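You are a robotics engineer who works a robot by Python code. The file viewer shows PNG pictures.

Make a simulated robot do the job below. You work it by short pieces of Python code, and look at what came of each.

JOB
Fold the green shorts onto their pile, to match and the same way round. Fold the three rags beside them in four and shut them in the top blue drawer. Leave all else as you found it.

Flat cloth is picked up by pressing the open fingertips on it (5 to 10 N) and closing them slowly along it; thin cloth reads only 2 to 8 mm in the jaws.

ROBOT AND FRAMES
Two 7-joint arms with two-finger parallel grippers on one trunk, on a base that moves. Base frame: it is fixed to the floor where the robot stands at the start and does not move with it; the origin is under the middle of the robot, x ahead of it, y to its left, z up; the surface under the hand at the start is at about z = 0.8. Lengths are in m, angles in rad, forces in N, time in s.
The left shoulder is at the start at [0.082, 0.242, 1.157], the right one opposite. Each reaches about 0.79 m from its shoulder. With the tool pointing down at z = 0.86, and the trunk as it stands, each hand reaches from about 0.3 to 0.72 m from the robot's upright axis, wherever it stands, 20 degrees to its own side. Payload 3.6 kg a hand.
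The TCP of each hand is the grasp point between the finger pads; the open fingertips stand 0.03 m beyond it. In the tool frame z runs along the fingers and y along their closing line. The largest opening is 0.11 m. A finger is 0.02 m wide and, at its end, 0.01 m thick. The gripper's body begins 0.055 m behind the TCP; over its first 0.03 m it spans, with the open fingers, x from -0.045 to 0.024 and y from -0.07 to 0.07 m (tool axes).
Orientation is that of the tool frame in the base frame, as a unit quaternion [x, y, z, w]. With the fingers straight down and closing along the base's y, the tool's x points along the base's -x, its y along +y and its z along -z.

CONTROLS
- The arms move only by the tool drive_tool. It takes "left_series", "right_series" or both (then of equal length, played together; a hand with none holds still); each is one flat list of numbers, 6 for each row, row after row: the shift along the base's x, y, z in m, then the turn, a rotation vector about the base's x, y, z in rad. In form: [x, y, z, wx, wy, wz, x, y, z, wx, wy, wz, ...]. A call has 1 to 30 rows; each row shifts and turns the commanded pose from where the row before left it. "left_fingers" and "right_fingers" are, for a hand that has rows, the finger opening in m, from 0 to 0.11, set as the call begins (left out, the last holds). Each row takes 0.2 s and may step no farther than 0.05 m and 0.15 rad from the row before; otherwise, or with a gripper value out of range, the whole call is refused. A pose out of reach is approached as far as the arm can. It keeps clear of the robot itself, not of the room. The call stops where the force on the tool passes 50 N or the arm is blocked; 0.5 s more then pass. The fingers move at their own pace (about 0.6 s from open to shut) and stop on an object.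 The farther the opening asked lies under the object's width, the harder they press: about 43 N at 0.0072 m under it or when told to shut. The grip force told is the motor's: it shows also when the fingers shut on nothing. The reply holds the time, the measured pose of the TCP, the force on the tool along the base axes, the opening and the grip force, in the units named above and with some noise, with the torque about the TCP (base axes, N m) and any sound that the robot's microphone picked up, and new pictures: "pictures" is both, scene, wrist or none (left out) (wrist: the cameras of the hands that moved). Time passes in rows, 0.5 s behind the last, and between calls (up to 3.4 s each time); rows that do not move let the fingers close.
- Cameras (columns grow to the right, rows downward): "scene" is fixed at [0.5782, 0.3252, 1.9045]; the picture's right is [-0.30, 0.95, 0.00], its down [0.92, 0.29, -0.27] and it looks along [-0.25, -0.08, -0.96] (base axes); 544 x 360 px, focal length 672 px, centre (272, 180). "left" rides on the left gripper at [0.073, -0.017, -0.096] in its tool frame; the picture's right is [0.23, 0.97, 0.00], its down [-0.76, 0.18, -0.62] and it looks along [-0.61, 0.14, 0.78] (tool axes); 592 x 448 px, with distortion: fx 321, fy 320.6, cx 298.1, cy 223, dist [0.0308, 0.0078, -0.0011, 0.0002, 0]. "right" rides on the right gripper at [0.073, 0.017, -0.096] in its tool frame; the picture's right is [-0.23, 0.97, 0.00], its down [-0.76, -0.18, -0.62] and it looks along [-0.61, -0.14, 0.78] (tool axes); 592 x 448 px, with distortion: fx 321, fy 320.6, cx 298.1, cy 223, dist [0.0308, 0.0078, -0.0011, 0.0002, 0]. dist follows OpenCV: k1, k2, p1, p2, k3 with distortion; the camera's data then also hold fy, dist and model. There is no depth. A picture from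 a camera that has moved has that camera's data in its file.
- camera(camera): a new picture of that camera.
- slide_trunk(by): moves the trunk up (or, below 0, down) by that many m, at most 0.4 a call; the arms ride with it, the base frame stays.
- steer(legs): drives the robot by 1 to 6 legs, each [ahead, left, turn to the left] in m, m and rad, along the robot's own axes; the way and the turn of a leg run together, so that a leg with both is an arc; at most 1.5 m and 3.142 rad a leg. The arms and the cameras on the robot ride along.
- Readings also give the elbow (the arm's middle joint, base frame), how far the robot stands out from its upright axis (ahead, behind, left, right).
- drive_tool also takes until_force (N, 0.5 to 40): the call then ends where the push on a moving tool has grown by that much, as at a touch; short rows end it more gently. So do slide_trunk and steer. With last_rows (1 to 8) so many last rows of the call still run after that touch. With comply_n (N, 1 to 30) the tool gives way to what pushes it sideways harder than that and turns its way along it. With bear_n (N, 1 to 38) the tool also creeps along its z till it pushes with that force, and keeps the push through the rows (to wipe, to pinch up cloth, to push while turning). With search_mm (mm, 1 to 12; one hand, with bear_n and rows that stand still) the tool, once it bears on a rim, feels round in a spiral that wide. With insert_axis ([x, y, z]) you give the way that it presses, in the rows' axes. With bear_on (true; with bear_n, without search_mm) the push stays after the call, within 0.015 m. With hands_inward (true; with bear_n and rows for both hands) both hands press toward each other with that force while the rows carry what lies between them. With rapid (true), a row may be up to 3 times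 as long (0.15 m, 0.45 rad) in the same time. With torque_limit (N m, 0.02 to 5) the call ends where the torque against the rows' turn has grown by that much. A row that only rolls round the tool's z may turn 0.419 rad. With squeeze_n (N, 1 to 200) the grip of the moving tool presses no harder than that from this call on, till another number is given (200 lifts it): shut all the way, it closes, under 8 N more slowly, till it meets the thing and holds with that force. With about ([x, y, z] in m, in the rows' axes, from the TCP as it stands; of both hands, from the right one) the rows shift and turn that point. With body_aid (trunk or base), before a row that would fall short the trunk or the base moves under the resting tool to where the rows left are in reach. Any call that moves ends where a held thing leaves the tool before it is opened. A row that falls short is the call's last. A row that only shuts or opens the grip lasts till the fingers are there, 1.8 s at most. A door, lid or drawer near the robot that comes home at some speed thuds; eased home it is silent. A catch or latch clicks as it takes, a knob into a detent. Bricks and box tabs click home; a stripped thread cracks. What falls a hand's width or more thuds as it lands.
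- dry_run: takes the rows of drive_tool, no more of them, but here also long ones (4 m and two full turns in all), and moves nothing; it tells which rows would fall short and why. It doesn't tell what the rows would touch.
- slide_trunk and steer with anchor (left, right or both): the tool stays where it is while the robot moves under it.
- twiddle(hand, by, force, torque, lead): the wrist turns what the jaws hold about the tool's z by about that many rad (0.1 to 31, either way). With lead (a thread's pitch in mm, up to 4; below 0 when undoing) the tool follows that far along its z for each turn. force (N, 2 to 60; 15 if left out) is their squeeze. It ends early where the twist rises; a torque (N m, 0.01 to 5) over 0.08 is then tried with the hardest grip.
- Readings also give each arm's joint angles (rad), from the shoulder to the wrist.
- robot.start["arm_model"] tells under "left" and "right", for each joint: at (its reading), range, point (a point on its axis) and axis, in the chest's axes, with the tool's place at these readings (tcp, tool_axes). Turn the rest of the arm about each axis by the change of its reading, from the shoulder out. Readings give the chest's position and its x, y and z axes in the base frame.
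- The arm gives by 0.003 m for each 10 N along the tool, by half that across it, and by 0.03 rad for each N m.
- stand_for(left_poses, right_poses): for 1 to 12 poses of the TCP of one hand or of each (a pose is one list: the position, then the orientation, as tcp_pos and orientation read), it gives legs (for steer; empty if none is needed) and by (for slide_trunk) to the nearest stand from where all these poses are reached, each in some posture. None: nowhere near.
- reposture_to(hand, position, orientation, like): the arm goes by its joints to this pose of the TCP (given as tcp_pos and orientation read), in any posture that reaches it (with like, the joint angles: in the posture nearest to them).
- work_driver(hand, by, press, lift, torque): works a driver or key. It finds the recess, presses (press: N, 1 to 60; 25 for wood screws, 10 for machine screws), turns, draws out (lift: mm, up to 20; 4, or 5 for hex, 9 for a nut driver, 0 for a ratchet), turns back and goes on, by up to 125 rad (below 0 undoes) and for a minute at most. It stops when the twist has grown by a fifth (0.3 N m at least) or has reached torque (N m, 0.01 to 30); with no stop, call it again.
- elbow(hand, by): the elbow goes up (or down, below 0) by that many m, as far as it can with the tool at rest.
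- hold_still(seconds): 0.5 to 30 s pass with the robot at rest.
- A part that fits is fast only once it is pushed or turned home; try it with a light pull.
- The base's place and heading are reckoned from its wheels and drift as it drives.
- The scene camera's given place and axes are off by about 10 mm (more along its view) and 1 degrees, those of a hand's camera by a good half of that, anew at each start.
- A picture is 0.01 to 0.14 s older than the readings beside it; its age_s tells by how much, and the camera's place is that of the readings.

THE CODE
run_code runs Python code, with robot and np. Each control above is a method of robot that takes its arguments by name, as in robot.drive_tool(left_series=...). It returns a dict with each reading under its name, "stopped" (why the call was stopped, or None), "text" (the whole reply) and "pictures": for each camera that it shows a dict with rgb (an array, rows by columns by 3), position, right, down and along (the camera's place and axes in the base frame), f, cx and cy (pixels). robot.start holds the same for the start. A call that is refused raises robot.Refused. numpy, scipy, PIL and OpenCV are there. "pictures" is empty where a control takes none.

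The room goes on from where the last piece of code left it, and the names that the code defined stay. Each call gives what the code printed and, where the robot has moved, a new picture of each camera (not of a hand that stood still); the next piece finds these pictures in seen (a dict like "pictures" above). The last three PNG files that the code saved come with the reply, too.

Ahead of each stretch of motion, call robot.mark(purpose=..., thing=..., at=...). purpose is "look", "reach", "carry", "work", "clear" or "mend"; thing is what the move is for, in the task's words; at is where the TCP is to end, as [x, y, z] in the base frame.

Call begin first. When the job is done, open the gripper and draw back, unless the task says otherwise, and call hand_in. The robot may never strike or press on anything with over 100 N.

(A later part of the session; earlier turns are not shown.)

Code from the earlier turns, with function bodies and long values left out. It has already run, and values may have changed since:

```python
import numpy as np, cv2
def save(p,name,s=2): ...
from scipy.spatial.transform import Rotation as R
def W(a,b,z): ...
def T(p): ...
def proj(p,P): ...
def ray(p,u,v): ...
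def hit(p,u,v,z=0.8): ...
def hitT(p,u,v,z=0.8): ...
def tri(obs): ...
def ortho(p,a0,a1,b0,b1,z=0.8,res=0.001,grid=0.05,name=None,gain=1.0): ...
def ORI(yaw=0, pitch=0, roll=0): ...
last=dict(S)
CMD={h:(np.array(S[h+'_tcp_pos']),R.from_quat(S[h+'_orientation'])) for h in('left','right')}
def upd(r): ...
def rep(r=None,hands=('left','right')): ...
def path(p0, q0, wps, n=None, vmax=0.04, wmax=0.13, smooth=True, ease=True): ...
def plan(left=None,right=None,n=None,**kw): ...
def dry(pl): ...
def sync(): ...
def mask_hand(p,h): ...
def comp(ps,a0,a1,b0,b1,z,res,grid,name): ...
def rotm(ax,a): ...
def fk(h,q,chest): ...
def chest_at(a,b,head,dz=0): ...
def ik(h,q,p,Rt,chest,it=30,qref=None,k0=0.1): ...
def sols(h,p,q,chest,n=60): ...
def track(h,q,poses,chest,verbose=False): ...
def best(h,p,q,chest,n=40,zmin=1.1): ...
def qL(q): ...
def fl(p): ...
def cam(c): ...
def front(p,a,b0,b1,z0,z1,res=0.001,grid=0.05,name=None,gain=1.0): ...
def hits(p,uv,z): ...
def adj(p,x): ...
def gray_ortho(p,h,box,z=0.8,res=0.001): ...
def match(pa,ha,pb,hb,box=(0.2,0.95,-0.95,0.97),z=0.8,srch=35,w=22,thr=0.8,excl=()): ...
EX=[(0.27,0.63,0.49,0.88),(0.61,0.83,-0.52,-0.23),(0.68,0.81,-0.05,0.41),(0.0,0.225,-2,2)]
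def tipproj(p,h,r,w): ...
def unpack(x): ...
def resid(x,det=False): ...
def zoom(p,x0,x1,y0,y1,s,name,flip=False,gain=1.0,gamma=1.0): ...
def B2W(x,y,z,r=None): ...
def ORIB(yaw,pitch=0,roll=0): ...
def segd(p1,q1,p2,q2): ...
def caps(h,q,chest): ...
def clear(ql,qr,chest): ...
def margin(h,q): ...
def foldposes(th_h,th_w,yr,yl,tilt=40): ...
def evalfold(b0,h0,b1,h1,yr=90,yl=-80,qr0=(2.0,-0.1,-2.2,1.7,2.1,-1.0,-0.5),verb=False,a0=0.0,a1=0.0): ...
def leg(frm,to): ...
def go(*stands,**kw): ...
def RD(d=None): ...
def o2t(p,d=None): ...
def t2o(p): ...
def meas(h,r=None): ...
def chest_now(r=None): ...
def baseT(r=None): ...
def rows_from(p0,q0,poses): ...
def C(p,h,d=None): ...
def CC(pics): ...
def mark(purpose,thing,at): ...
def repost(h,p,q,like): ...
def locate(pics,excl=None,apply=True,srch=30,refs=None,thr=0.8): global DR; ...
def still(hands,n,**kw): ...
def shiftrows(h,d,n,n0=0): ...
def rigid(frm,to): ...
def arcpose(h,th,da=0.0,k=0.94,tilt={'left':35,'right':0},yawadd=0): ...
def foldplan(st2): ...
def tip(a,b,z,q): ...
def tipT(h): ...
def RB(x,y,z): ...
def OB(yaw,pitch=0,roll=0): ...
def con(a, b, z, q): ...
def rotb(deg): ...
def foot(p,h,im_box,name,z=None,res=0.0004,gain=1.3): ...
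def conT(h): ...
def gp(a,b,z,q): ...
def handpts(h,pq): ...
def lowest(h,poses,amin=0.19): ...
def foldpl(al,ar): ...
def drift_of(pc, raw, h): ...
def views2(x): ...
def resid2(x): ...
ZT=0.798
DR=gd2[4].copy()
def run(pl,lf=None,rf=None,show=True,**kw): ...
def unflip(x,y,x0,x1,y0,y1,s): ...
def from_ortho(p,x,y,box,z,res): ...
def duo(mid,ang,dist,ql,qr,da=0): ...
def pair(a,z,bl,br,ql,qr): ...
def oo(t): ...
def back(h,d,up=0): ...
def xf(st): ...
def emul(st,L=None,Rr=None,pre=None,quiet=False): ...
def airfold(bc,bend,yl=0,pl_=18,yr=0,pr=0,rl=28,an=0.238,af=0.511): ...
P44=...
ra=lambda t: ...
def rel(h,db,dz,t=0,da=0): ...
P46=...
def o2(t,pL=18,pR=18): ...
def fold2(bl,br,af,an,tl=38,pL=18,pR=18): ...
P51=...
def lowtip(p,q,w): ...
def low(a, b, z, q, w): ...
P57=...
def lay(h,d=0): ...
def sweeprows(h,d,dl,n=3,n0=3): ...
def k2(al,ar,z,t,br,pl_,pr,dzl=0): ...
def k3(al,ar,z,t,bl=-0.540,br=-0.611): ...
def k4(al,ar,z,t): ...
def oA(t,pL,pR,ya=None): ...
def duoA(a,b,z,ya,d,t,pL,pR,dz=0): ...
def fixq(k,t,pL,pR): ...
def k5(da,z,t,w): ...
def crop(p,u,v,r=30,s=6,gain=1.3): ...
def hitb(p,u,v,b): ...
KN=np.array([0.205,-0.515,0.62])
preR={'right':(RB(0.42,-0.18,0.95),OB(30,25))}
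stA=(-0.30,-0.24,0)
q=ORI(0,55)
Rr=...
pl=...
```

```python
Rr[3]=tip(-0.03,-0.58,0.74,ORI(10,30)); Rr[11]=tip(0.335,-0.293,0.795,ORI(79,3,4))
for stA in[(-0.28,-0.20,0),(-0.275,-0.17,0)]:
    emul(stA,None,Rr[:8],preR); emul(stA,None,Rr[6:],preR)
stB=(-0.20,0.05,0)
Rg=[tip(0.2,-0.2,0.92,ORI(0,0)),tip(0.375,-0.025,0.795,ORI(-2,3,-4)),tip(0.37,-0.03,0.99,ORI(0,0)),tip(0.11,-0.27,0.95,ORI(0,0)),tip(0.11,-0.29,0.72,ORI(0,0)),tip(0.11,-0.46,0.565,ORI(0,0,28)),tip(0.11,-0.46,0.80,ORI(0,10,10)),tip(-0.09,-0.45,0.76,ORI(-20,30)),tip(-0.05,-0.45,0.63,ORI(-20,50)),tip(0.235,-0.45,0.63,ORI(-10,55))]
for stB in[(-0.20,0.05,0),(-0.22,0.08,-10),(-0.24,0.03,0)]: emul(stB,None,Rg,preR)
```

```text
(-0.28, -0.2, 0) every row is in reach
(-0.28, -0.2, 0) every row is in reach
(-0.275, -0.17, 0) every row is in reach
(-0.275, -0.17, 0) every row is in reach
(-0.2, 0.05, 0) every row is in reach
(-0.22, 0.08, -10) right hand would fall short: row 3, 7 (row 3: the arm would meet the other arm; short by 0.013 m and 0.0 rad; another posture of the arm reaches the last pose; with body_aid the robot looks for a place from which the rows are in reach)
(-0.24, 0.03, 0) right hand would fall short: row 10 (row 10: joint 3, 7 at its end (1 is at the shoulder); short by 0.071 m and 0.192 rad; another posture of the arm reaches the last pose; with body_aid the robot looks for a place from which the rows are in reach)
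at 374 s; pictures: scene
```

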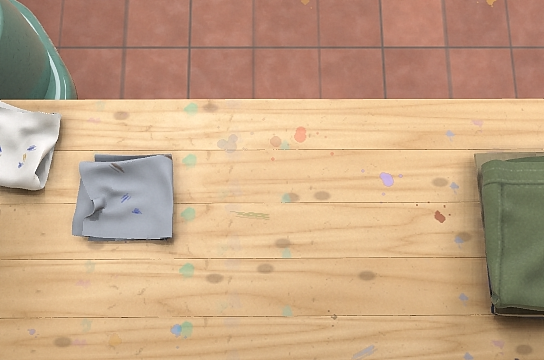

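```python
stA=(-0.28,-0.19,0)
pl=plan(left=[(RB(0.50,0.11,0.95),OB(-88,14)),(RB(0.33,0.22,0.98),OB(-75,25))],right=[(RB(0.50,-0.10,0.95),OB(70,10)),(RB(0.375,-0.315,0.93),OB(4,14))],wmax=0.14)
r=dry(pl)
if 'every' in r['text']:
    mark("reach","the top blue drawer's knob",W(0.18,-0.515,0.635))
    r=run(pl,lf=0.06,rf=0.06)
    r=go(stA)
    raw79={'scene':r['pictures']['scene'],'left':cam('left'),'right':cam('right')}
    locate(raw79,excl=EX+[(0.15,0.77,-0.9,0.05)],srch=25,apply=False); P79=CC(raw79)
    save(P79['right']['rgb'][::-1,::-1].copy(),'o1.png',2); save(P79['left']['rgb'][::-1,::-1].copy(),'o2.png',2)
```

```text
left hand would fall short: row 13 (row 13: joint 4 at its end (1 is at the shoulder); short by 0.009 m and 0.017 rad; the last pose is in reach with the trunk moved by 0.05 m; with body_aid the robot looks for a place from which the rows are in reach)
at 374 s; pictures: scene
```

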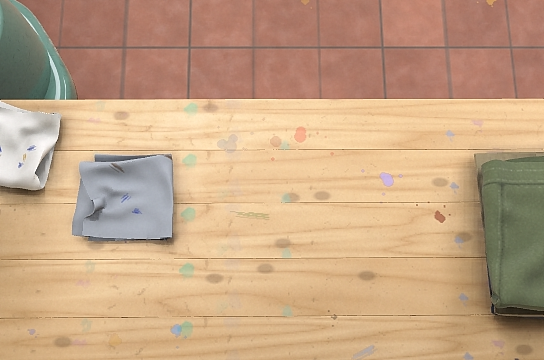

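```python
pl=plan(left=[(RB(0.50,0.12,0.95),OB(-88,14)),(RB(0.375,0.235,0.965),OB(-82,24))],right=[(RB(0.50,-0.10,0.95),OB(70,10)),(RB(0.375,-0.315,0.93),OB(4,14))],wmax=0.14)
r=dry(pl)
if 'every' in r['text']:
    mark("reach","the top blue drawer's knob",W(0.18,-0.515,0.635))
    r=run(pl,lf=0.06,rf=0.06)
    r=go(stA)
    raw79={'scene':r['pictures']['scene'],'left':cam('left'),'right':cam('right')}
    locate(raw79,excl=EX+[(0.15,0.77,-0.9,0.05)],srch=25,apply=False); P79=CC(raw79)
    save(P79['right']['rgb'][::-1,::-1].copy(),'o1.png',2); save(P79['left']['rgb'][::-1,::-1].copy(),'o2.png',2)
```

```text
every row is in reach
t 377.3 stopped None base [0.0427, -0.6095, 0.258] trunk [-0.277, 0.487]
  left T [ 0.2725 -0.359   0.9648] ypr [-81.5  23.9  -0.2] F [-0.3 -0.   0.7] w 0.0604 g 0.0 J [ 1.36  1.31 -1.24  2.33  2.09 -1.46 -0.04] elb [ 0.07 -0.07  1.13]
  right T [ 0.276  -0.9089  0.9303] ypr [ 4.4 13.9  0. ] F [-0.7  0.7 -0.1] w 0.0599 g 0.1 J [ 1.18  1.42 -1.16  2.43  1.71 -1.67  1.46] elb [-0.01 -1.15  1.13]
legs [[-0.177, 0.407, -0.007]] base [-0.292 -0.182 -0.204]
t 380.8 stopped None base [-0.2447, -0.255, 0.247] trunk [-0.277, 0.486]
  left T [0.0856 0.0526 0.9651] ypr [-82.   24.   -0.2] F [ 0.2 -0.2  0.9] w 0.0604 g 0.2 J [ 1.36  1.31 -1.24  2.33  2.09 -1.46 -0.04] elb [-0.1   0.36  1.13]
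  right T [ 0.0838 -0.4967  0.9303] ypr [ 4.  13.8 -0.1] F [-0.5  0.8 -0.1] w 0.0599 g 0.0 J [ 1.18  1.42 -1.16  2.43  1.71 -1.67  1.46] elb [-0.19 -0.72  1.13]
no match
at 381 s; pictures: scene, right, left, o1.png, o2.png
```

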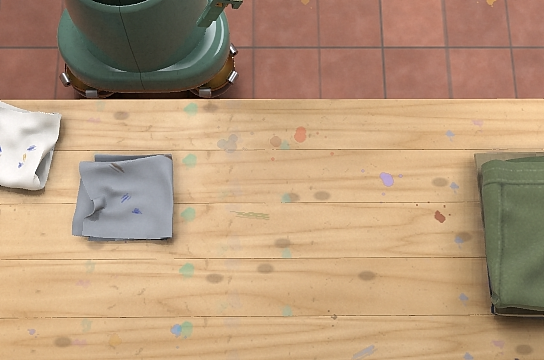

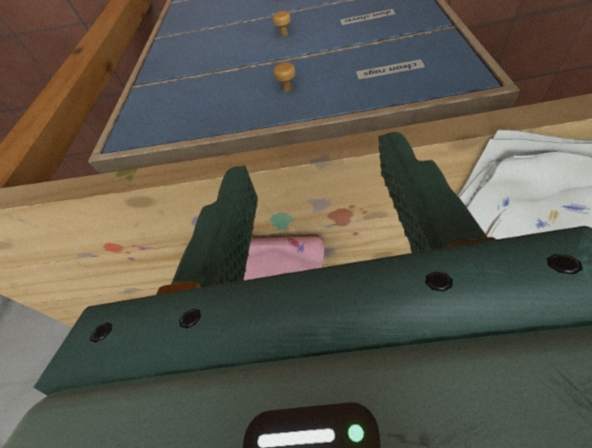

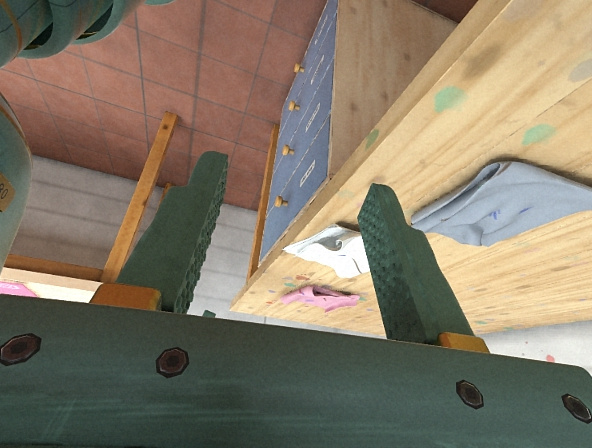

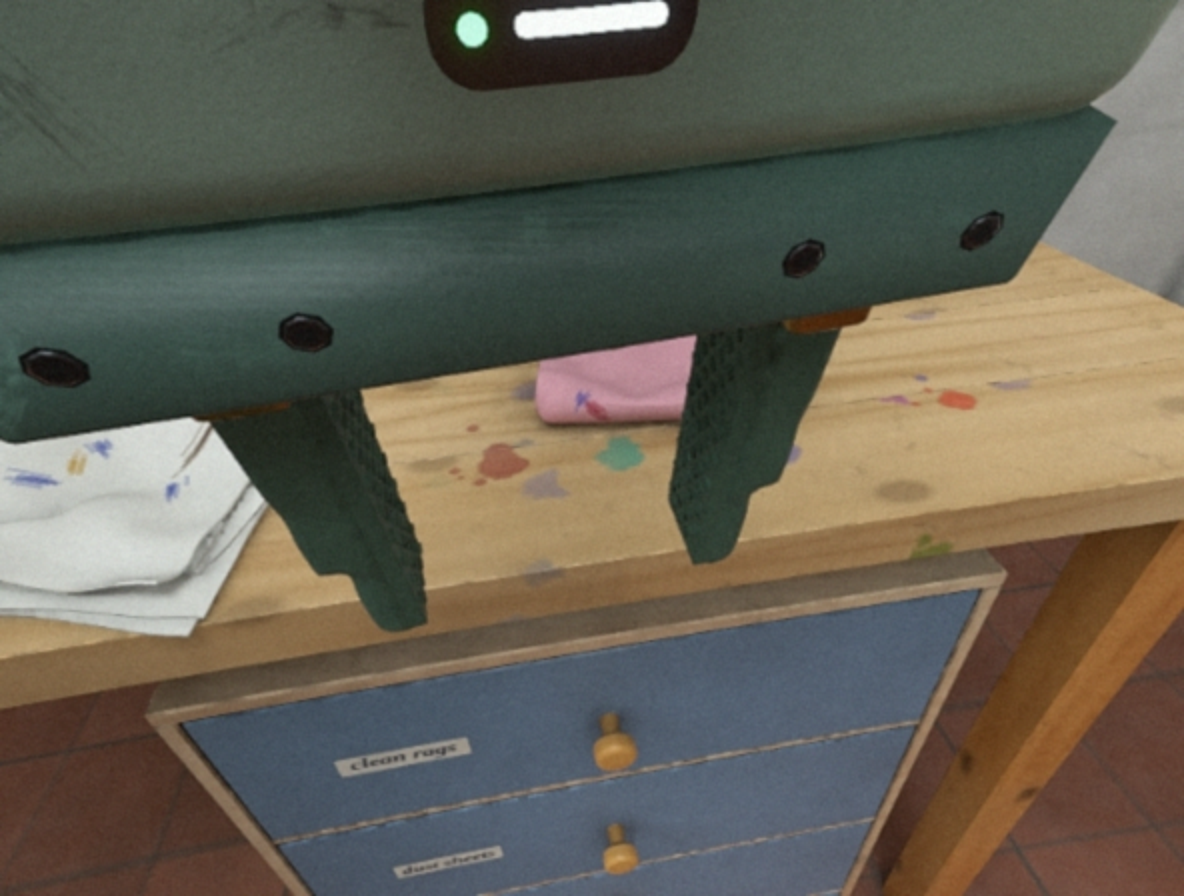

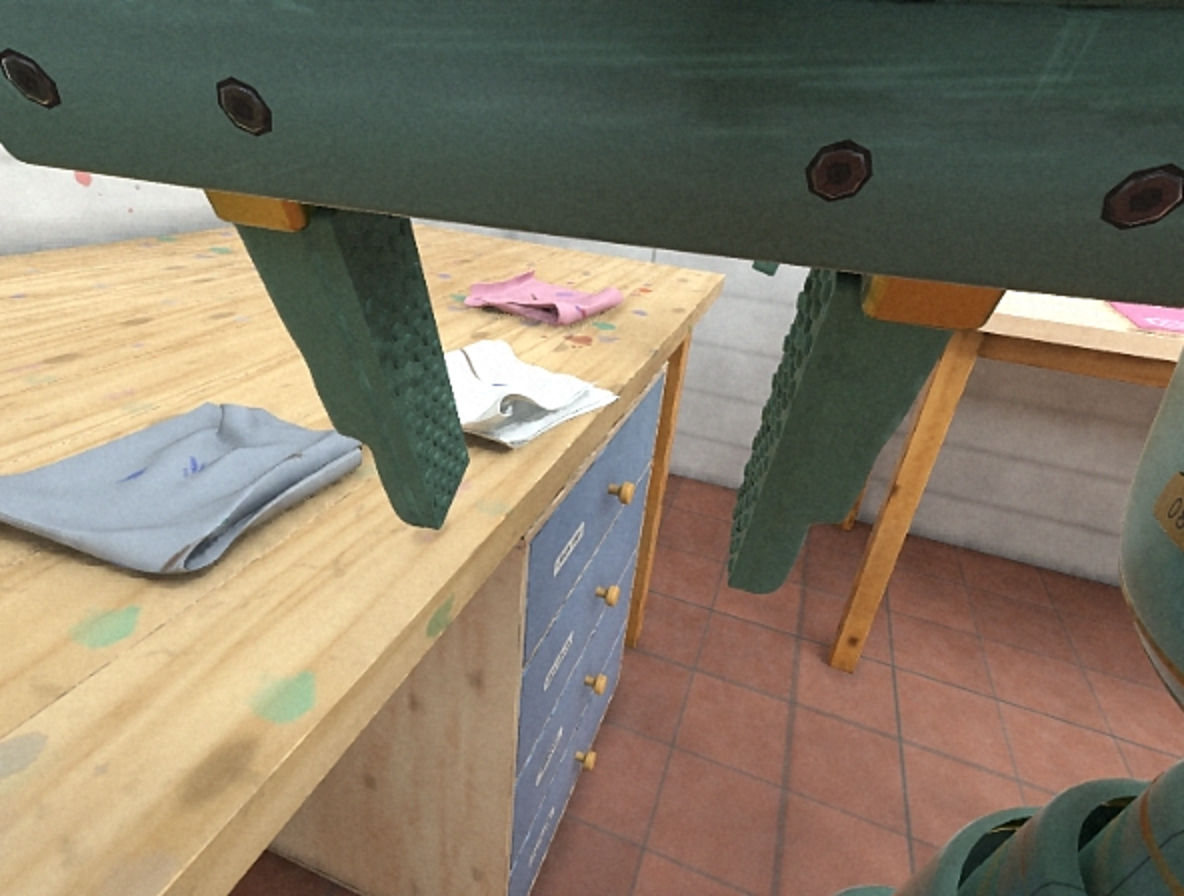

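```python
uf=lambda x,y: unflip(x,y,0,592,0,448,2)
for nm,a,b in[('head',(615,750),(627,492)),('base',(610,718),(611,488)),('TL',(183,723),(530,541)),('TR',(980,591),(665,368)),('BL',(275,843),(524,668)),('knob2',(620,857),(612,595))]:
    X,e=tri([(P79['right'],*uf(*a)),(P79['left'],*uf(*b))]); print(nm,T(X).round(4),np.round(e,1))
a=ortho(P79['right'],0.16,0.36,-0.80,-0.22,z=ZT,res=0.0005,grid=0.02,gain=1.3,name='o1.png')
front(P79['right'],0.24,-0.80,-0.22,0.50,0.76,res=0.0005,grid=0.02,name='o2.png',gain=1.3)
```

```text
head [ 0.2029 -0.5247  0.5921] [1.2 0.6]
base [ 0.2249 -0.5258  0.5916] [0.6 0.3]
TL [ 0.2298 -0.2781  0.671 ] [1.8 1.1]
TR [ 0.2226 -0.772   0.6704] [2.7 1.1]
BL [ 0.228  -0.2785  0.5156] [2.3 1.4]
knob2 [ 0.2034 -0.5238  0.4248] [1.7 0.8]
at 381 s; pictures: o1.png, o2.png
```

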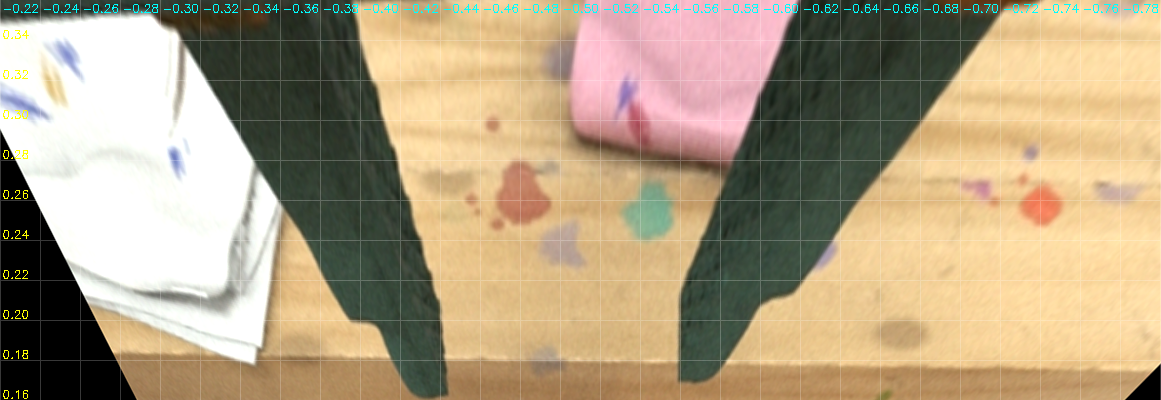

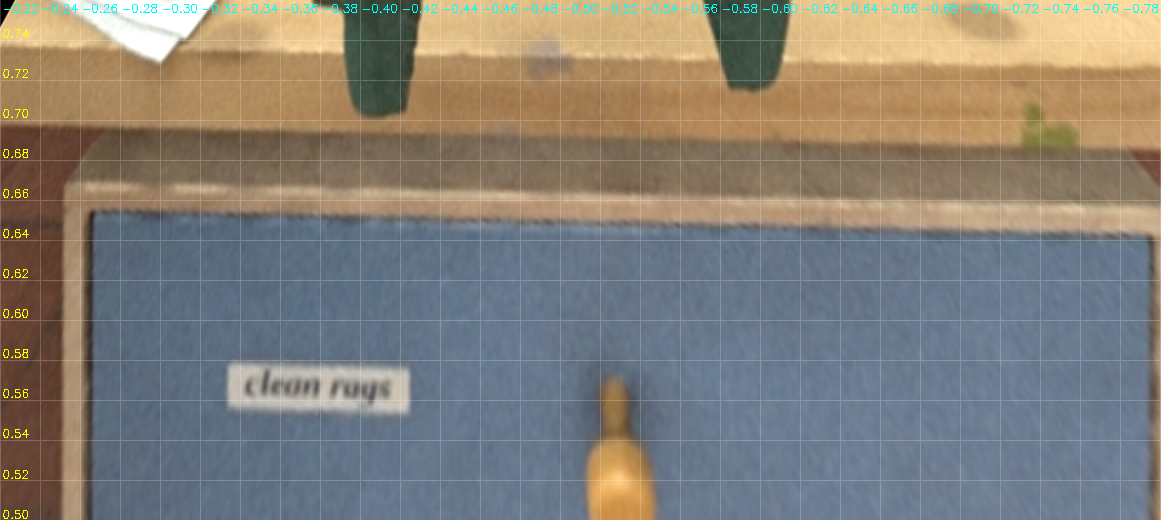

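```python
def shiftDR(da,db,deg,at):
    global DR
    c0=W(at[0],at[1],0)[:2]; t=np.radians(deg); c,s=np.cos(t),np.sin(t)
    DR=np.r_[np.array([[c,-s],[s,c]])@(DR[:2]-c0)+c0+W(da,db,0)[:2],DR[2]+t]; sync()
shiftDR(0.006,0.003,0.75,(0.22,-0.52)); P79=CC(raw79); print(baseT())
KN=T(tri([(P79['right'],*uf(615,750)),(P79['left'],*uf(627,492))])[0]); print(KN)
for a,b in[((183,723),(530,541)),((980,591),(665,368))]: print(T(tri([(P79['right'],*uf(*a)),(P79['left'],*uf(*b))])[0]).round(4))
qk=ORI(0,58); zk=T(qk.apply([0,0,1])); TG=KN+zk*0.014
pl=plan(right=[tip(0.115,-0.515,0.74,ORI(2,38)),tip(*(TG-zk*0.06),qk)],vmax=0.045)
r=dry({'right':pl['right']+[tip(*TG,qk),tip(TG[0]-0.14,TG[1],TG[2],qk),tip(TG[0]-0.285,TG[1],TG[2],qk)]})
if 'every' in r['text']:
    mark("reach","the top blue drawer's knob",tip(*TG,qk)[0])
    r=run(pl,rf=0.06,pictures='wrist'); P80=CC(r['pictures']); P80['left']=C(cam('left'),'left')
    print(proj(P80['right'],W(*KN)))
    zoom(P80['right'],200,440,80,300,4,'o1.png',gain=1.4); zoom(P80['left'],200,360,150,290,6,'o2.png',flip=True)
```

```text
(np.float64(-0.2904676357511885), np.float64(-0.18581637393761974), np.float64(0.5460100730713544))
[ 0.20896623 -0.52195903  0.59210166]
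[ 0.2326 -0.275   0.671 ]
[ 0.2319 -0.769   0.6704]
every row is in reach
t 383.0 stopped None base [-0.2446, -0.2552, 0.247] trunk [-0.277, 0.486]
  right T [ 0.144  -0.5217  0.6323] ypr [ 0.5 57.8 -0.3] F [-0.6  1.  -0.1] w 0.0599 g 0.0 J [ 0.42  0.92 -1.33  1.52 -0.7  -0.85  2.4 ] elb [-0.19 -0.65  0.96]
[310.69352356 132.00970915]
at 383 s; pictures: scene, right, o1.png, o2.png
```

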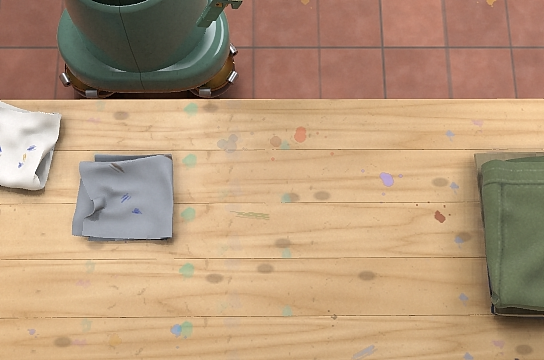

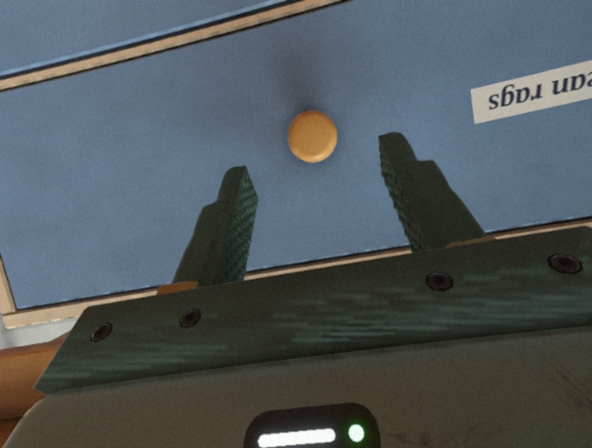

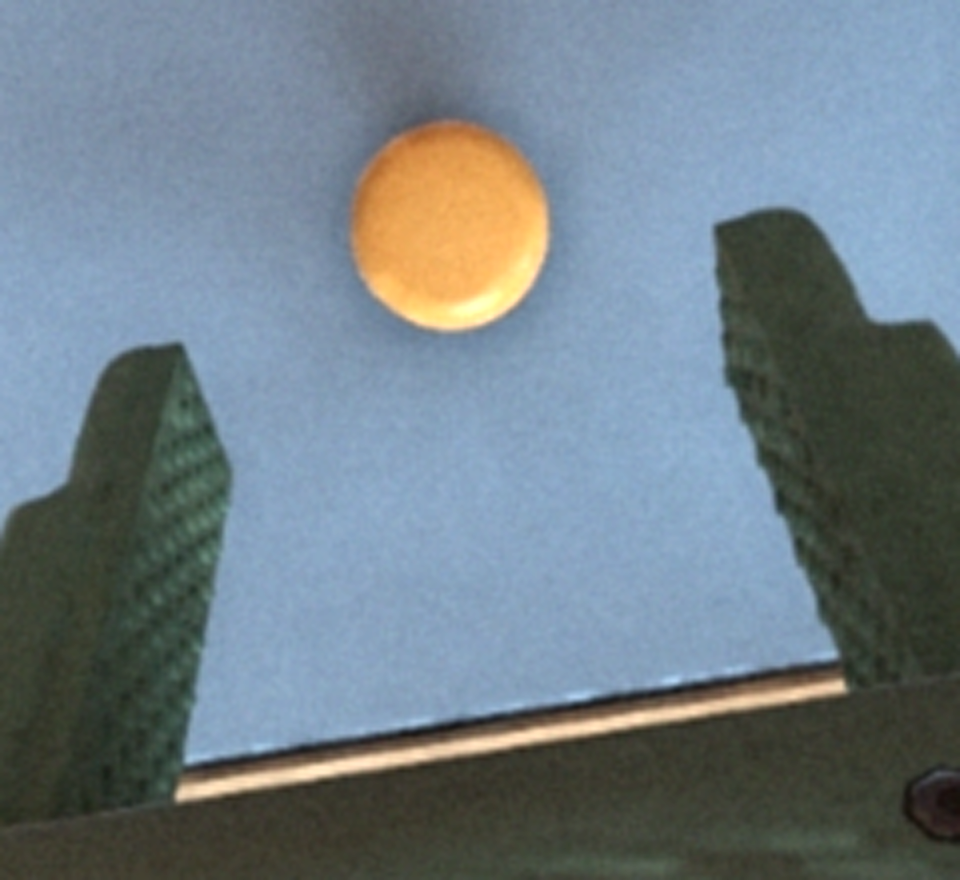

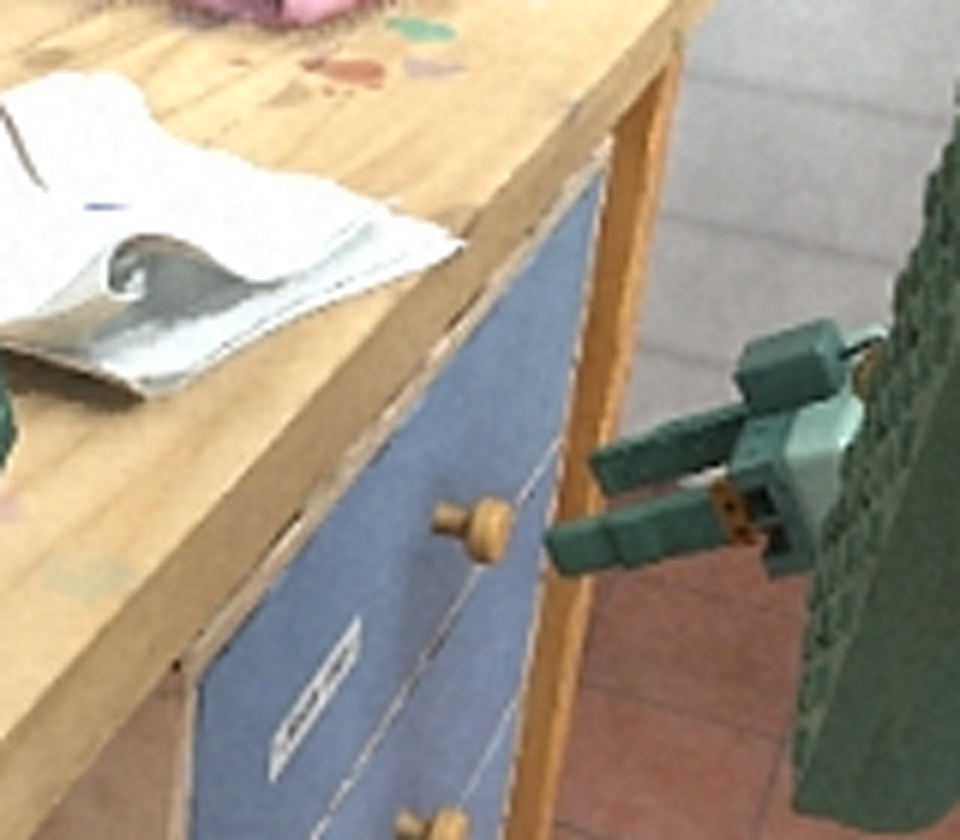

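```python
uz=lambda x,y: unflip(x,y,200,360,150,290,6)
p,q=meas('right'); w=last['right_width']
for s,px in((1,(556,550)),(-1,(598,475))):
    Pt=p+q.apply([0,s*(w/2+0.005),0.03]); print('tip',T(Pt).round(4),'seen',hitb(P80['left'],*uz(*px),T(Pt)[1]))
print('head',hitb(P80['left'],*uz(490,530),KN[1]),'base',hitb(P80['left'],*uz(433,518),KN[1]),'face',hitb(P80['left'],*uz(505,533),KN[1]))
def hita(p,u,v,a):
    d=T(ray(p,u,v)); o=T(p['position']); return (o+d*(a-o[0])/d[0]).round(4)
print(hita(P80['right'],312.5,136.3,0.206))
```

```text
tip [ 0.1693 -0.4867  0.6162] seen [ 0.175 -0.487  0.613]
tip [ 0.1695 -0.5566  0.6164] seen [ 0.175 -0.557  0.611]
head [ 0.21  -0.522  0.592] base [ 0.236 -0.522  0.591] face [ 0.204 -0.522  0.593]
[ 0.206  -0.5212  0.5952]
at 383 s; pictures: none, as the robot has not moved
```

```python
KN=np.array([0.2045,-0.5213,0.5955]); TG=KN+zk*0.0155
pl=plan(right=[tip(*TG,qk)],vmax=0.025)
r=run(pl,rf=0.048)
mark("work","pull the top blue drawer open",tip(TG[0]-0.28,TG[1],TG[2],qk)[0])
r=still(('right',),4,rf=0.0,squeeze_n=45)
if 0.022<last['right_width']<0.034:
    t=tipT('right'); K0=t.copy()
    pl=plan(right=[tip(t[0]-0.20,t[1],t[2],qk)],vmax=0.022)
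    r=run(pl,comply_n=6,pictures='both'); print(r['text'][-400:]); P81=CC(r['pictures']); P81['left']=C(cam('left'),'left')
    zoom(P81['left'],120,380,100,300,4,'o2.png',flip=True)
```

```text
t 384.5 stopped None base [-0.2446, -0.2552, 0.247] trunk [-0.277, 0.486]
  right T [ 0.193  -0.5217  0.6033] ypr [-1.  58.2  0.7] F [-0.6  0.6  0.1] w 0.0483 g 0.1 J [ 0.5   0.77 -1.32  1.24 -0.81 -0.7   2.46] elb [-0.16 -0.62  0.93]
t 385.7 stopped None base [-0.2446, -0.2551, 0.247] trunk [-0.277, 0.486]
  right T [ 0.193  -0.5205  0.603 ] ypr [-0.9 58.   0.7] F [-2.   3.2  0. ] w 0.0274 g 42.9 J [ 0.5   0.77 -1.32  1.24 -0.8  -0.7   2.46] elb [-0.16 -0.62  0.93]
t 388.3 stopped None base [-0.2445, -0.2552, 0.247] trunk [-0.277, 0.486]
  right T [-0.0073 -0.521   0.6041] ypr [-0.3 58.2 -0.7] F [-0.3 -1.9  0.4] w 0.0274 g 43.0 J [ 0.01  0.92 -1.23  1.57 -0.96 -1.11  2.66] elb [-0.27 -0.65  0.95]
, 1.567, -0.958, -1.108, 2.656]
right_elbow: [-0.0709, -0.6981, 0.9519]
right joints allow a turn about the tool's z of: [0.524, -6.283]
trunk travel left (down, up): [-0.277, 0.486]
robot x, y, heading: [-0.2445, -0.2552, 0.247]
stands out: [0.43, 0.32, 0.6, 0.55]
chest position: [-0.1834, -0.2376, 1.163]
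chest axes: [[0.9554, 0.2418, -0.1698], [-0.2453, 0.9694, 0.0002], [0.1646, 0.0414, 0.9855]]
at 388 s; pictures: scene, right, o2.png
```

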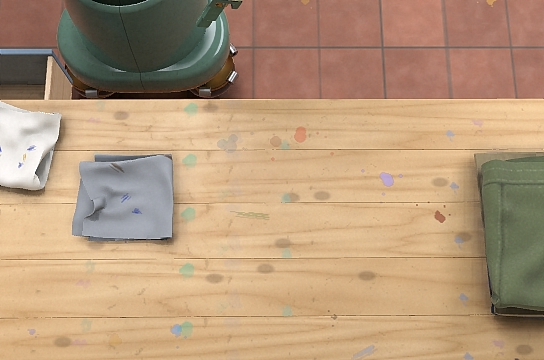

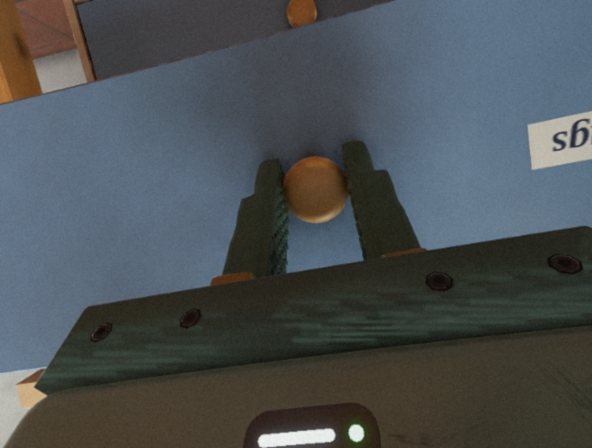

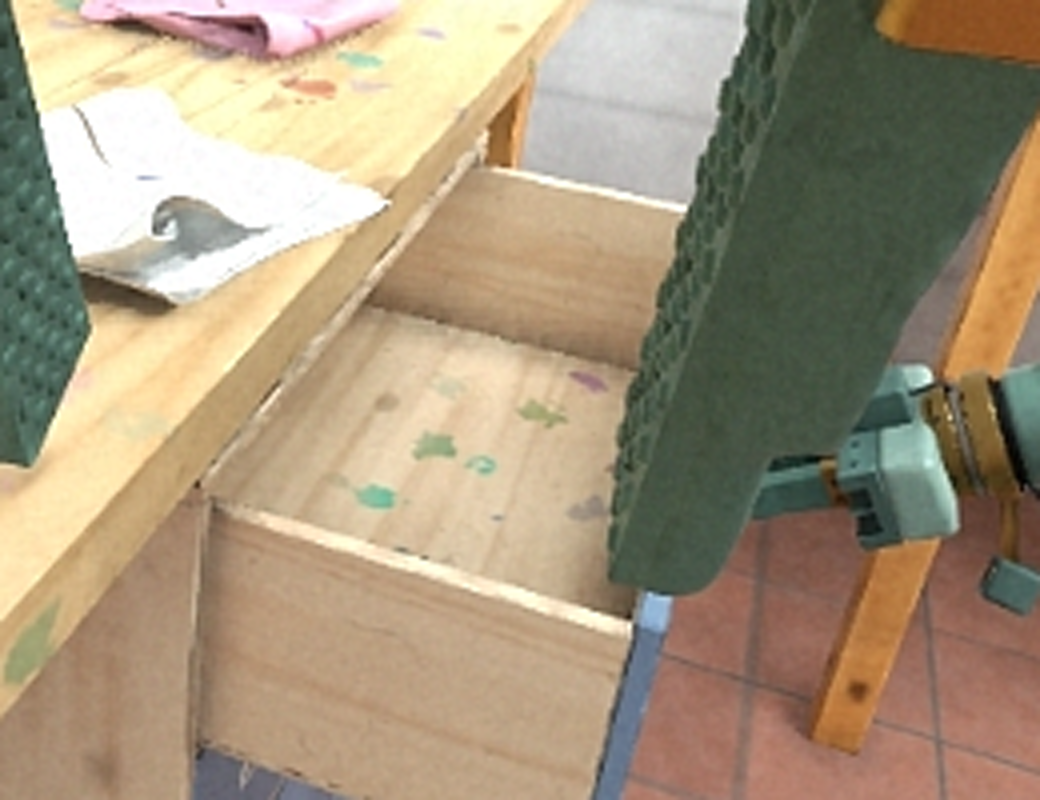

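```python
print([hitT(P81['scene'],140,22,z) for z in(0.45,0.6,0.7)],hitT(P81['scene'],57,50,0.671))
t=tipT('right')
pl=plan(right=[tip(t[0]-0.085,t[1],t[2],qk)],vmax=0.012)
r=dry(pl)
if 'every' in r['text']:
    r=run(pl,comply_n=6,pictures='scene'); P82=CC(r['pictures']); P82['left']=C(cam('left'),'left'); print(tipT('right')-K0)
    save(P82['left']['rgb'][::-1,::-1].copy(),'o2.png',2)
```

```text
[array([-0.1385, -0.137 ,  0.45  ]), array([-0.0576, -0.1084,  0.6   ]), array([-0.0036, -0.0894,  0.7   ])] [ 0.0403 -0.2574  0.671 ]
every row is in reach
t 390.5 stopped None base [-0.2445, -0.2552, 0.247] trunk [-0.277, 0.486]
  right T [-0.0916 -0.5212  0.6047] ypr [ 0.  58.1 -0.9] F [ 0.8 -1.8  4.1] w 0.0274 g 42.6 J [-0.17  0.92 -1.23  1.57 -1.06 -1.26  2.79] elb [-0.31 -0.64  0.96]
[-0.28450433 -0.00110729  0.00177264]
at 391 s; pictures: scene, right, o2.png
```

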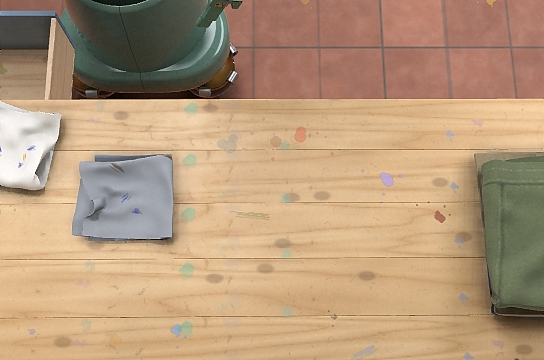

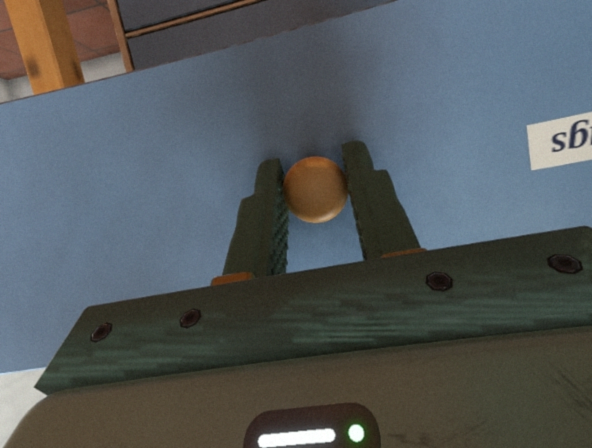

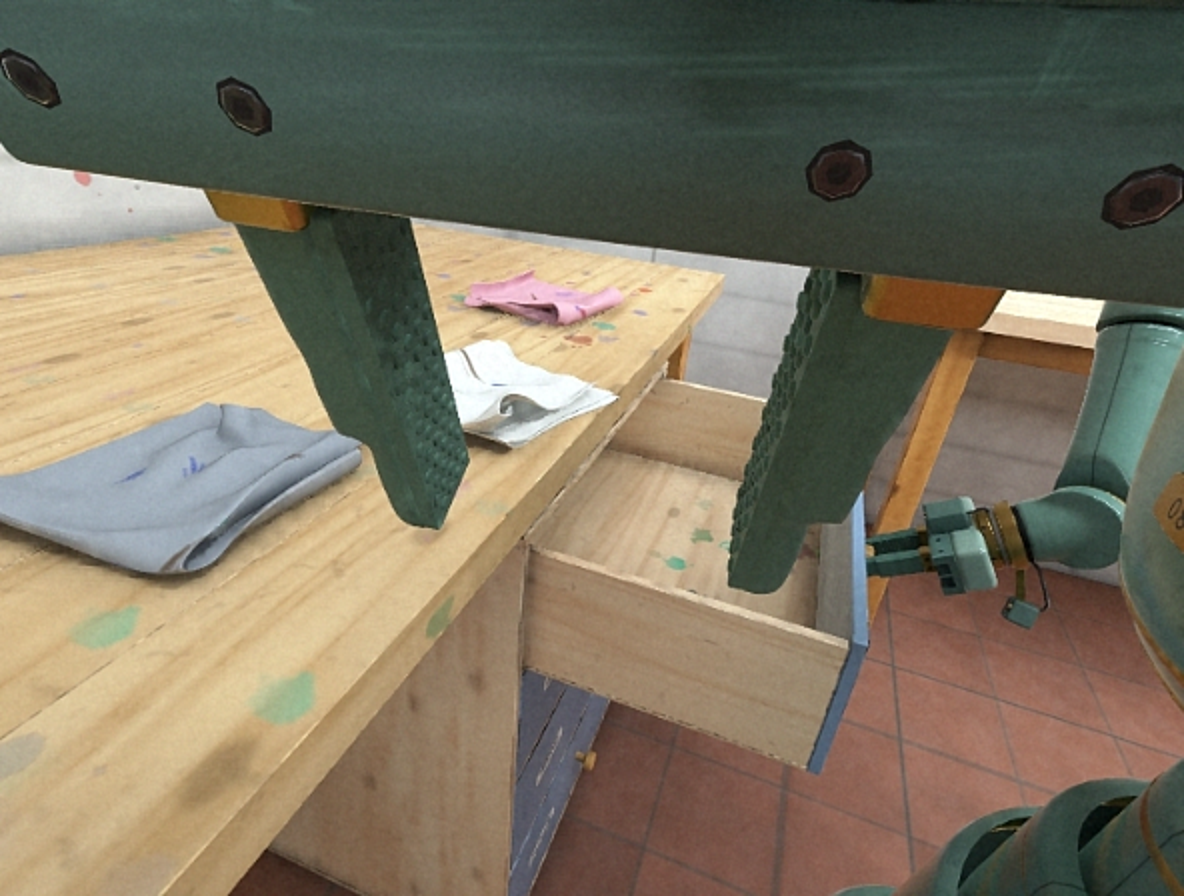

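```python
L=P82['left']
print('left wall outer bottom',hitb(L,*uf(808,770),-0.279),'top outer',hitb(L,*uf(848,650),-0.279))
print('far top',hitb(L,*uf(700,386),-0.76),'far junction',[hitb(L,*uf(700,470),b) for b in(-0.745,-0.755)])
print('front inner top',hitb(L,*uf(850,641),-0.276),'outer',hitb(L,*uf(869,645),-0.276))
S=P82['scene']; zoom(S,0,100,0,110,8,'o1.png',gain=1.1)
qp=rotb(4)*ORI(86,1)
pl=plan(right=[back('right',0.042),tip(-0.09,-0.56,0.70,ORI(3,42)),tip(0.01,-0.61,0.785,ORI(15,18)),tip(0.15,-0.595,0.885,ORI(55,5)),tip(0.27,-0.582,0.885,ORI(82,2)),tip(0.292,-0.58,0.862,qp)],vmax=0.045)
pl={'right':[CMD['right']]+pl['right']}
print(len(pl['right'])); r=dry({'right':pl['right']+[tip(0.295,-0.578,0.795,qp)]})
```

```text
left wall outer bottom [-0.041 -0.279  0.515] top outer [-0.038 -0.279  0.656]
far top [ 0.176 -0.76   0.659] far junction [array([ 0.15 , -0.745,  0.527]), array([ 0.151, -0.755,  0.522])]
front inner top [-0.036 -0.276  0.668] outer [-0.05  -0.276  0.67 ]
20
every row is in reach
at 391 s; pictures: scene, o1.png
```

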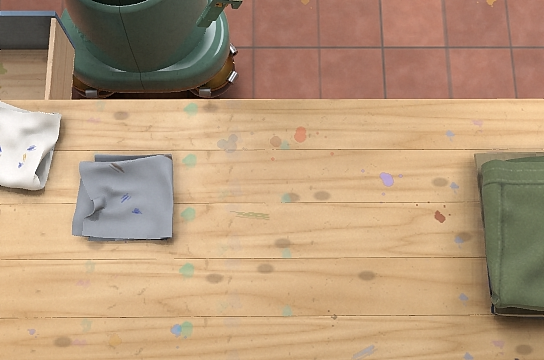

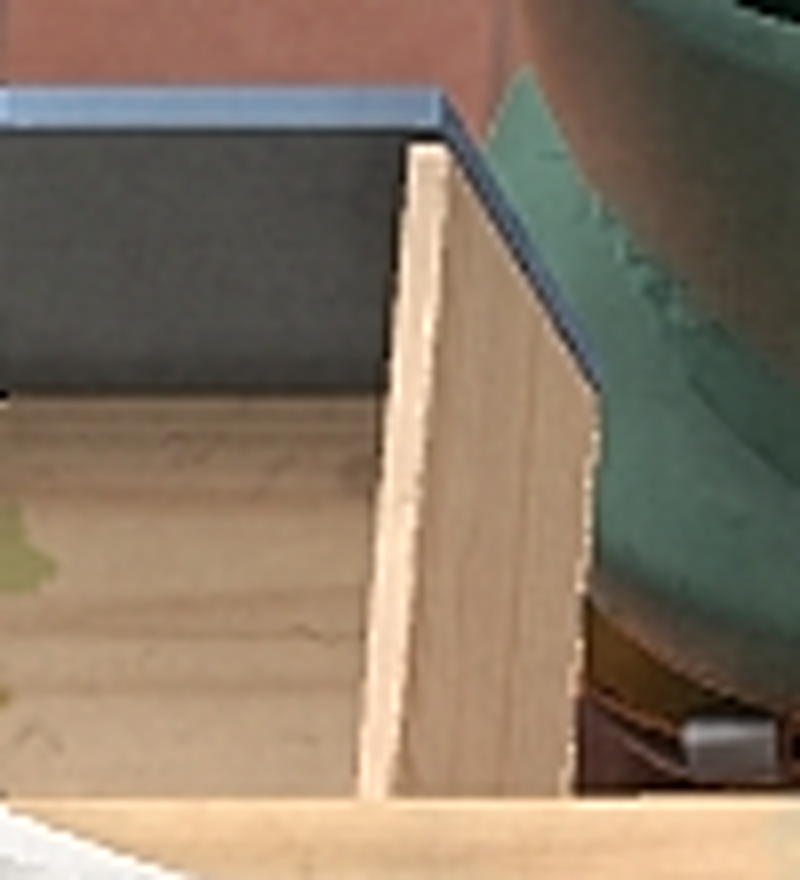

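```python
mark("reach","the folded pink rag",tip(0.295,-0.578,0.80,qp)[0])
r=run(pl,rf=0.05,pictures='both'); P83=CC(r['pictures'])
_=foot(P83['right'],'right',(0.22,0.46,-0.68,-0.46),'o1.png',z=ZT+0.008,res=0.0003,gain=1.4)
```

```text
t 395.7 stopped None base [-0.2446, -0.2552, 0.247] trunk [-0.276, 0.487]
  right T [ 0.2894 -0.58    0.8909] ypr [86.2  1.1 -2.9] F [-0.8  0.6  0.2] w 0.0503 g 0.0 J [-0.97  2.48  0.42  1.29 -1.13  1.01  1.54] elb [-0.01 -0.61  1.24]
at 396 s; pictures: scene, right, o1.png
```

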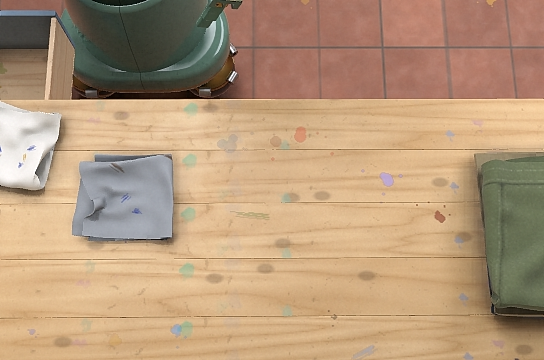

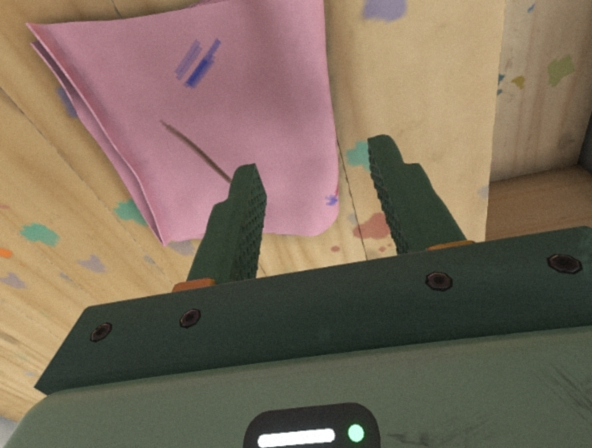

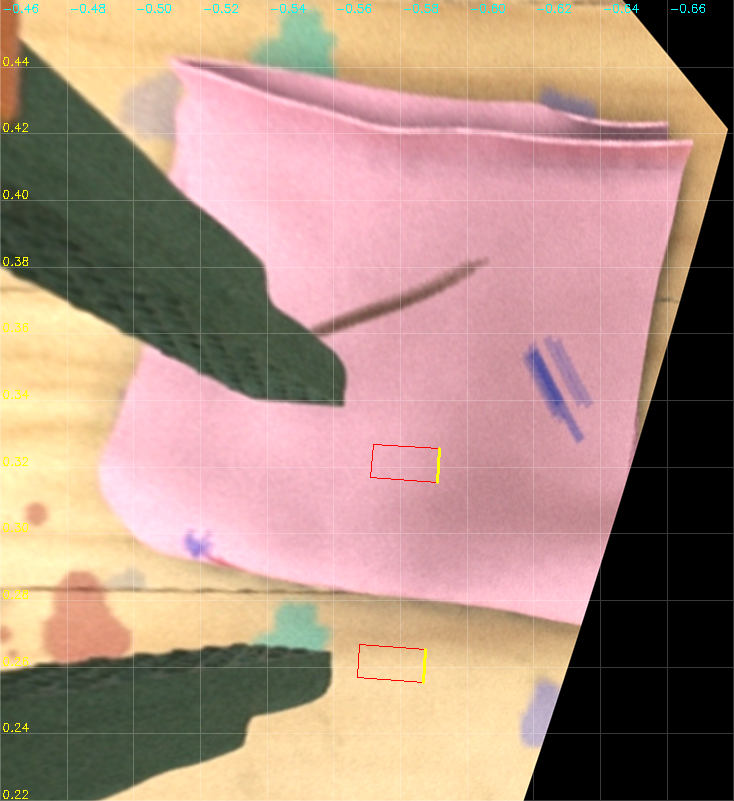

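```python
ZF=0.524
qp=R.from_euler('z',np.radians(-7))*rotb(4.5)*ORI(90,0)
pl=plan(right=[tip(0.2965,-0.574,0.835,qp),tip(0.2965,-0.574,0.809,qp)],n=4)
carry=[tip(0.2965,-0.574,0.795,qp),tip(0.33,-0.578,0.86,qp),tip(0.33,-0.58,0.965,ORI(83,0)),tip(0.12,-0.64,0.965,ORI(40,0)),tip(0.09,-0.70,0.85,ORI(5,0)),tip(0.09,-0.735,ZF+0.145,ORI(0,0)),tip(0.09,-0.66,ZF+0.07,ORI(0,0,-15)),tip(0.09,-0.595,ZF+0.012,ORI(0,0,-32))]
r=dry({'right':pl['right']+carry})
if 'every' in r['text']:
    run(pl,rf=0.04,show=False)
    r=still(('right',),5,bear_n=6,insert_axis=[0,0,-1],pictures='wrist'); print(tipT('right'),'out of reach' in r['text'])
    zoom(r['pictures']['right'],180,480,40,280,3.5,'o1.png',gain=1.5)
```

```text
right hand would fall short: row 11, 12 (row 11: joint 5, 7 at its end (1 is at the shoulder); short by 0.024 m and 0.052 rad; another posture of the arm reaches the last pose; with body_aid the robot looks for a place from which the rows are in reach)
at 396 s; pictures: scene
```

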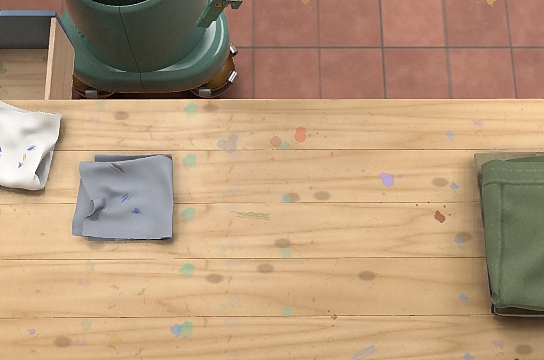

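```python
def O180(t,y=180): return ra(t)*ORI(y,0)
AD=0.062
c180=[tip(0.2965,-0.574,0.795,qp),tip(0.33,-0.578,0.86,qp),tip(0.33,-0.58,0.965,ORI(90,0)),tip(0.10,-0.64,0.965,ORI(140,0)),tip(AD,-0.70,0.85,ORI(178,0)),tip(AD,-0.735,ZF+0.145,O180(0)),tip(AD,-0.66,ZF+0.07,O180(-15)),tip(AD,-0.595,ZF+0.012,O180(-32)),tip(AD,-0.55,0.62,O180(-20)),tip(AD,-0.5,0.86,O180(0,170)),
      tip(0.25,-0.33,0.88,ORI(100,3)),tip(0.335,-0.293,0.795,R.from_euler('z',np.radians(-11))*rotb(-4.5)*ORI(90,3))]
r=dry({'right':c180})
ch=chest_now()
for nm,x in[('pick',c180[0]),('lay0',carry[-1]),('lay180',c180[7]),('white',c180[-1])]:
    print(nm)
    for s,pts in sols('right',x[0],x[1],ch,n=40): print('   ',s.round(2),T(pts[3]).round(2))
```

```text
every row is in reach
pick
    [ 1.46  0.88 -1.6   1.22 -2.11  1.44  1.66] [ 0.01 -0.64  1.1 ]
    [ 1.74 -0.21  2.1   1.22  1.1   1.21  0.38] [ 0.11 -0.38  1.15]
    [0.84 0.34 0.02 1.22 2.57 2.31 0.72] [ 0.   -0.53  0.95]
    [ 1.81  0.79 -2.23  1.22 -1.63  1.12  1.75] [ 0.03 -0.63  1.16]
    [0.93 0.01 0.54 1.22 1.97 2.28 0.35] [ 0.03 -0.44  0.95]
    [ 1.36 -0.28  1.41  1.22 -0.63 -1.72 -1.84] [ 0.08 -0.36  1.05]
    [ 1.78 -0.19  2.16  1.22 -1.45 -1.16 -2.1 ] [ 0.11 -0.39  1.15]
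    [ 1.04  0.76 -0.81  1.22  1.6  -1.85 -0.6 ] [-0.01 -0.62  1.02]
    [ 1.67  0.85 -1.96  1.22  1.99 -1.26 -0.72] [ 0.02 -0.64  1.13]
    [ 0.87  0.16  0.29  1.22  0.82 -2.34 -0.91] [ 0.01 -0.48  0.94]
lay0
    [ 1.21 -0.26  2.48  1.19 -0.42  0.12 -2.27] [ 0.05 -0.36  0.98]
    [ 1.08 -0.37  2.18  1.19  1.06  0.21  2.73] [ 0.02 -0.33  0.96]
    [ 1.07  0.6  -2.16  1.19 -2.65  1.22 -2.21] [-0.   -0.58  0.98]
    [ 0.19  0.09  0.06  1.19 -0.08 -1.46  0.55] [-0.17 -0.45  0.85]
    [ 0.2  -0.    0.2   1.19  2.14  1.39  2.78] [-0.17 -0.43  0.85]
    [ 0.96  0.65 -1.93  1.19  1.08 -1.32  1.55] [-0.02 -0.59  0.96]
    [ 0.49  0.62 -1.04  1.19  0.72 -1.56  1.25] [-0.11 -0.58  0.91]
    [ 1.18 -0.29  2.4   1.19  0.15  0.11 -2.77] [ 0.04 -0.35  0.98]
    [ 0.37  0.55 -0.8   1.19  2.78  1.59 -2.95] [-0.13 -0.57  0.89]
    [ 1.08 -0.37  2.18  1.19 -1.98 -0.21 -0.3 ] [ 0.02 -0.33  0.96]
    [ 0.31 -0.25  0.65  1.19 -0.59 -1.14  0.1 ] [-0.14 -0.36  0.86]
lay180
    [ 0.1   0.22 -0.12  1.29  2.33  1.54 -0.2 ] [-0.2  -0.49  0.85]
    [ 0.64  0.73 -1.43  1.29  0.87 -1.51 -1.67] [-0.09 -0.61  0.94]
    [ 1.04  0.65 -2.15  1.29 -2.75  1.26  0.99] [-0.01 -0.59  0.98]
    [ 1.11 -0.37  2.29  1.29 -1.62 -0.08  2.36] [ 0.02 -0.33  0.97]
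    [ 1.19 -0.29  2.47  1.29  1.76 -0.05 -1.18] [ 0.04 -0.35  0.98]
    [ 1.17 -0.32  2.41  1.29  2.47 -0.01 -1.86] [ 0.04 -0.34  0.98]
    [ 0.24  0.54 -0.67  1.29  2.68  1.62  0.15] [-0.16 -0.57  0.88]
    [ 0.1   0.07  0.1   1.29 -0.1  -1.45 -2.63] [-0.2  -0.45  0.85]
    [ 1.15 -0.33  2.38  1.29  1.06  0.02 -0.44] [ 0.03 -0.34  0.97]
    [ 1.16 -0.33  2.4   1.29 -2.76 -0.01 -2.91] [ 0.04 -0.34  0.98]
    [ 0.24  0.54 -0.67  1.29  0.51 -1.62 -2.02] [-0.16 -0.57  0.88]
white
    [ 1.17 -0.3   0.29  0.69  2.08  2.12  1.11] [ 0.06 -0.34  1.02]
    [ 1.57  0.13 -1.81  0.69 -1.83  1.53  1.86] [ 0.1  -0.43  1.1 ]
    [ 1.19 -0.04 -0.47  0.69  1.17 -2.09 -0.32] [ 0.07 -0.39  1.02]
    [ 1.16 -0.29  0.27  0.69  0.41 -2.12 -0.57] [ 0.06 -0.34  1.02]
    [ 1.4   0.13 -1.29  0.69 -2.43  1.77  1.75] [ 0.09 -0.43  1.06]
    [ 1.66  0.09 -2.13  0.69  2.47 -1.4  -0.47] [ 0.11 -0.42  1.12]
    [ 1.49  0.14 -1.59  0.69  2.03 -1.64 -0.33] [ 0.1  -0.44  1.08]
at 396 s; pictures: scene
```

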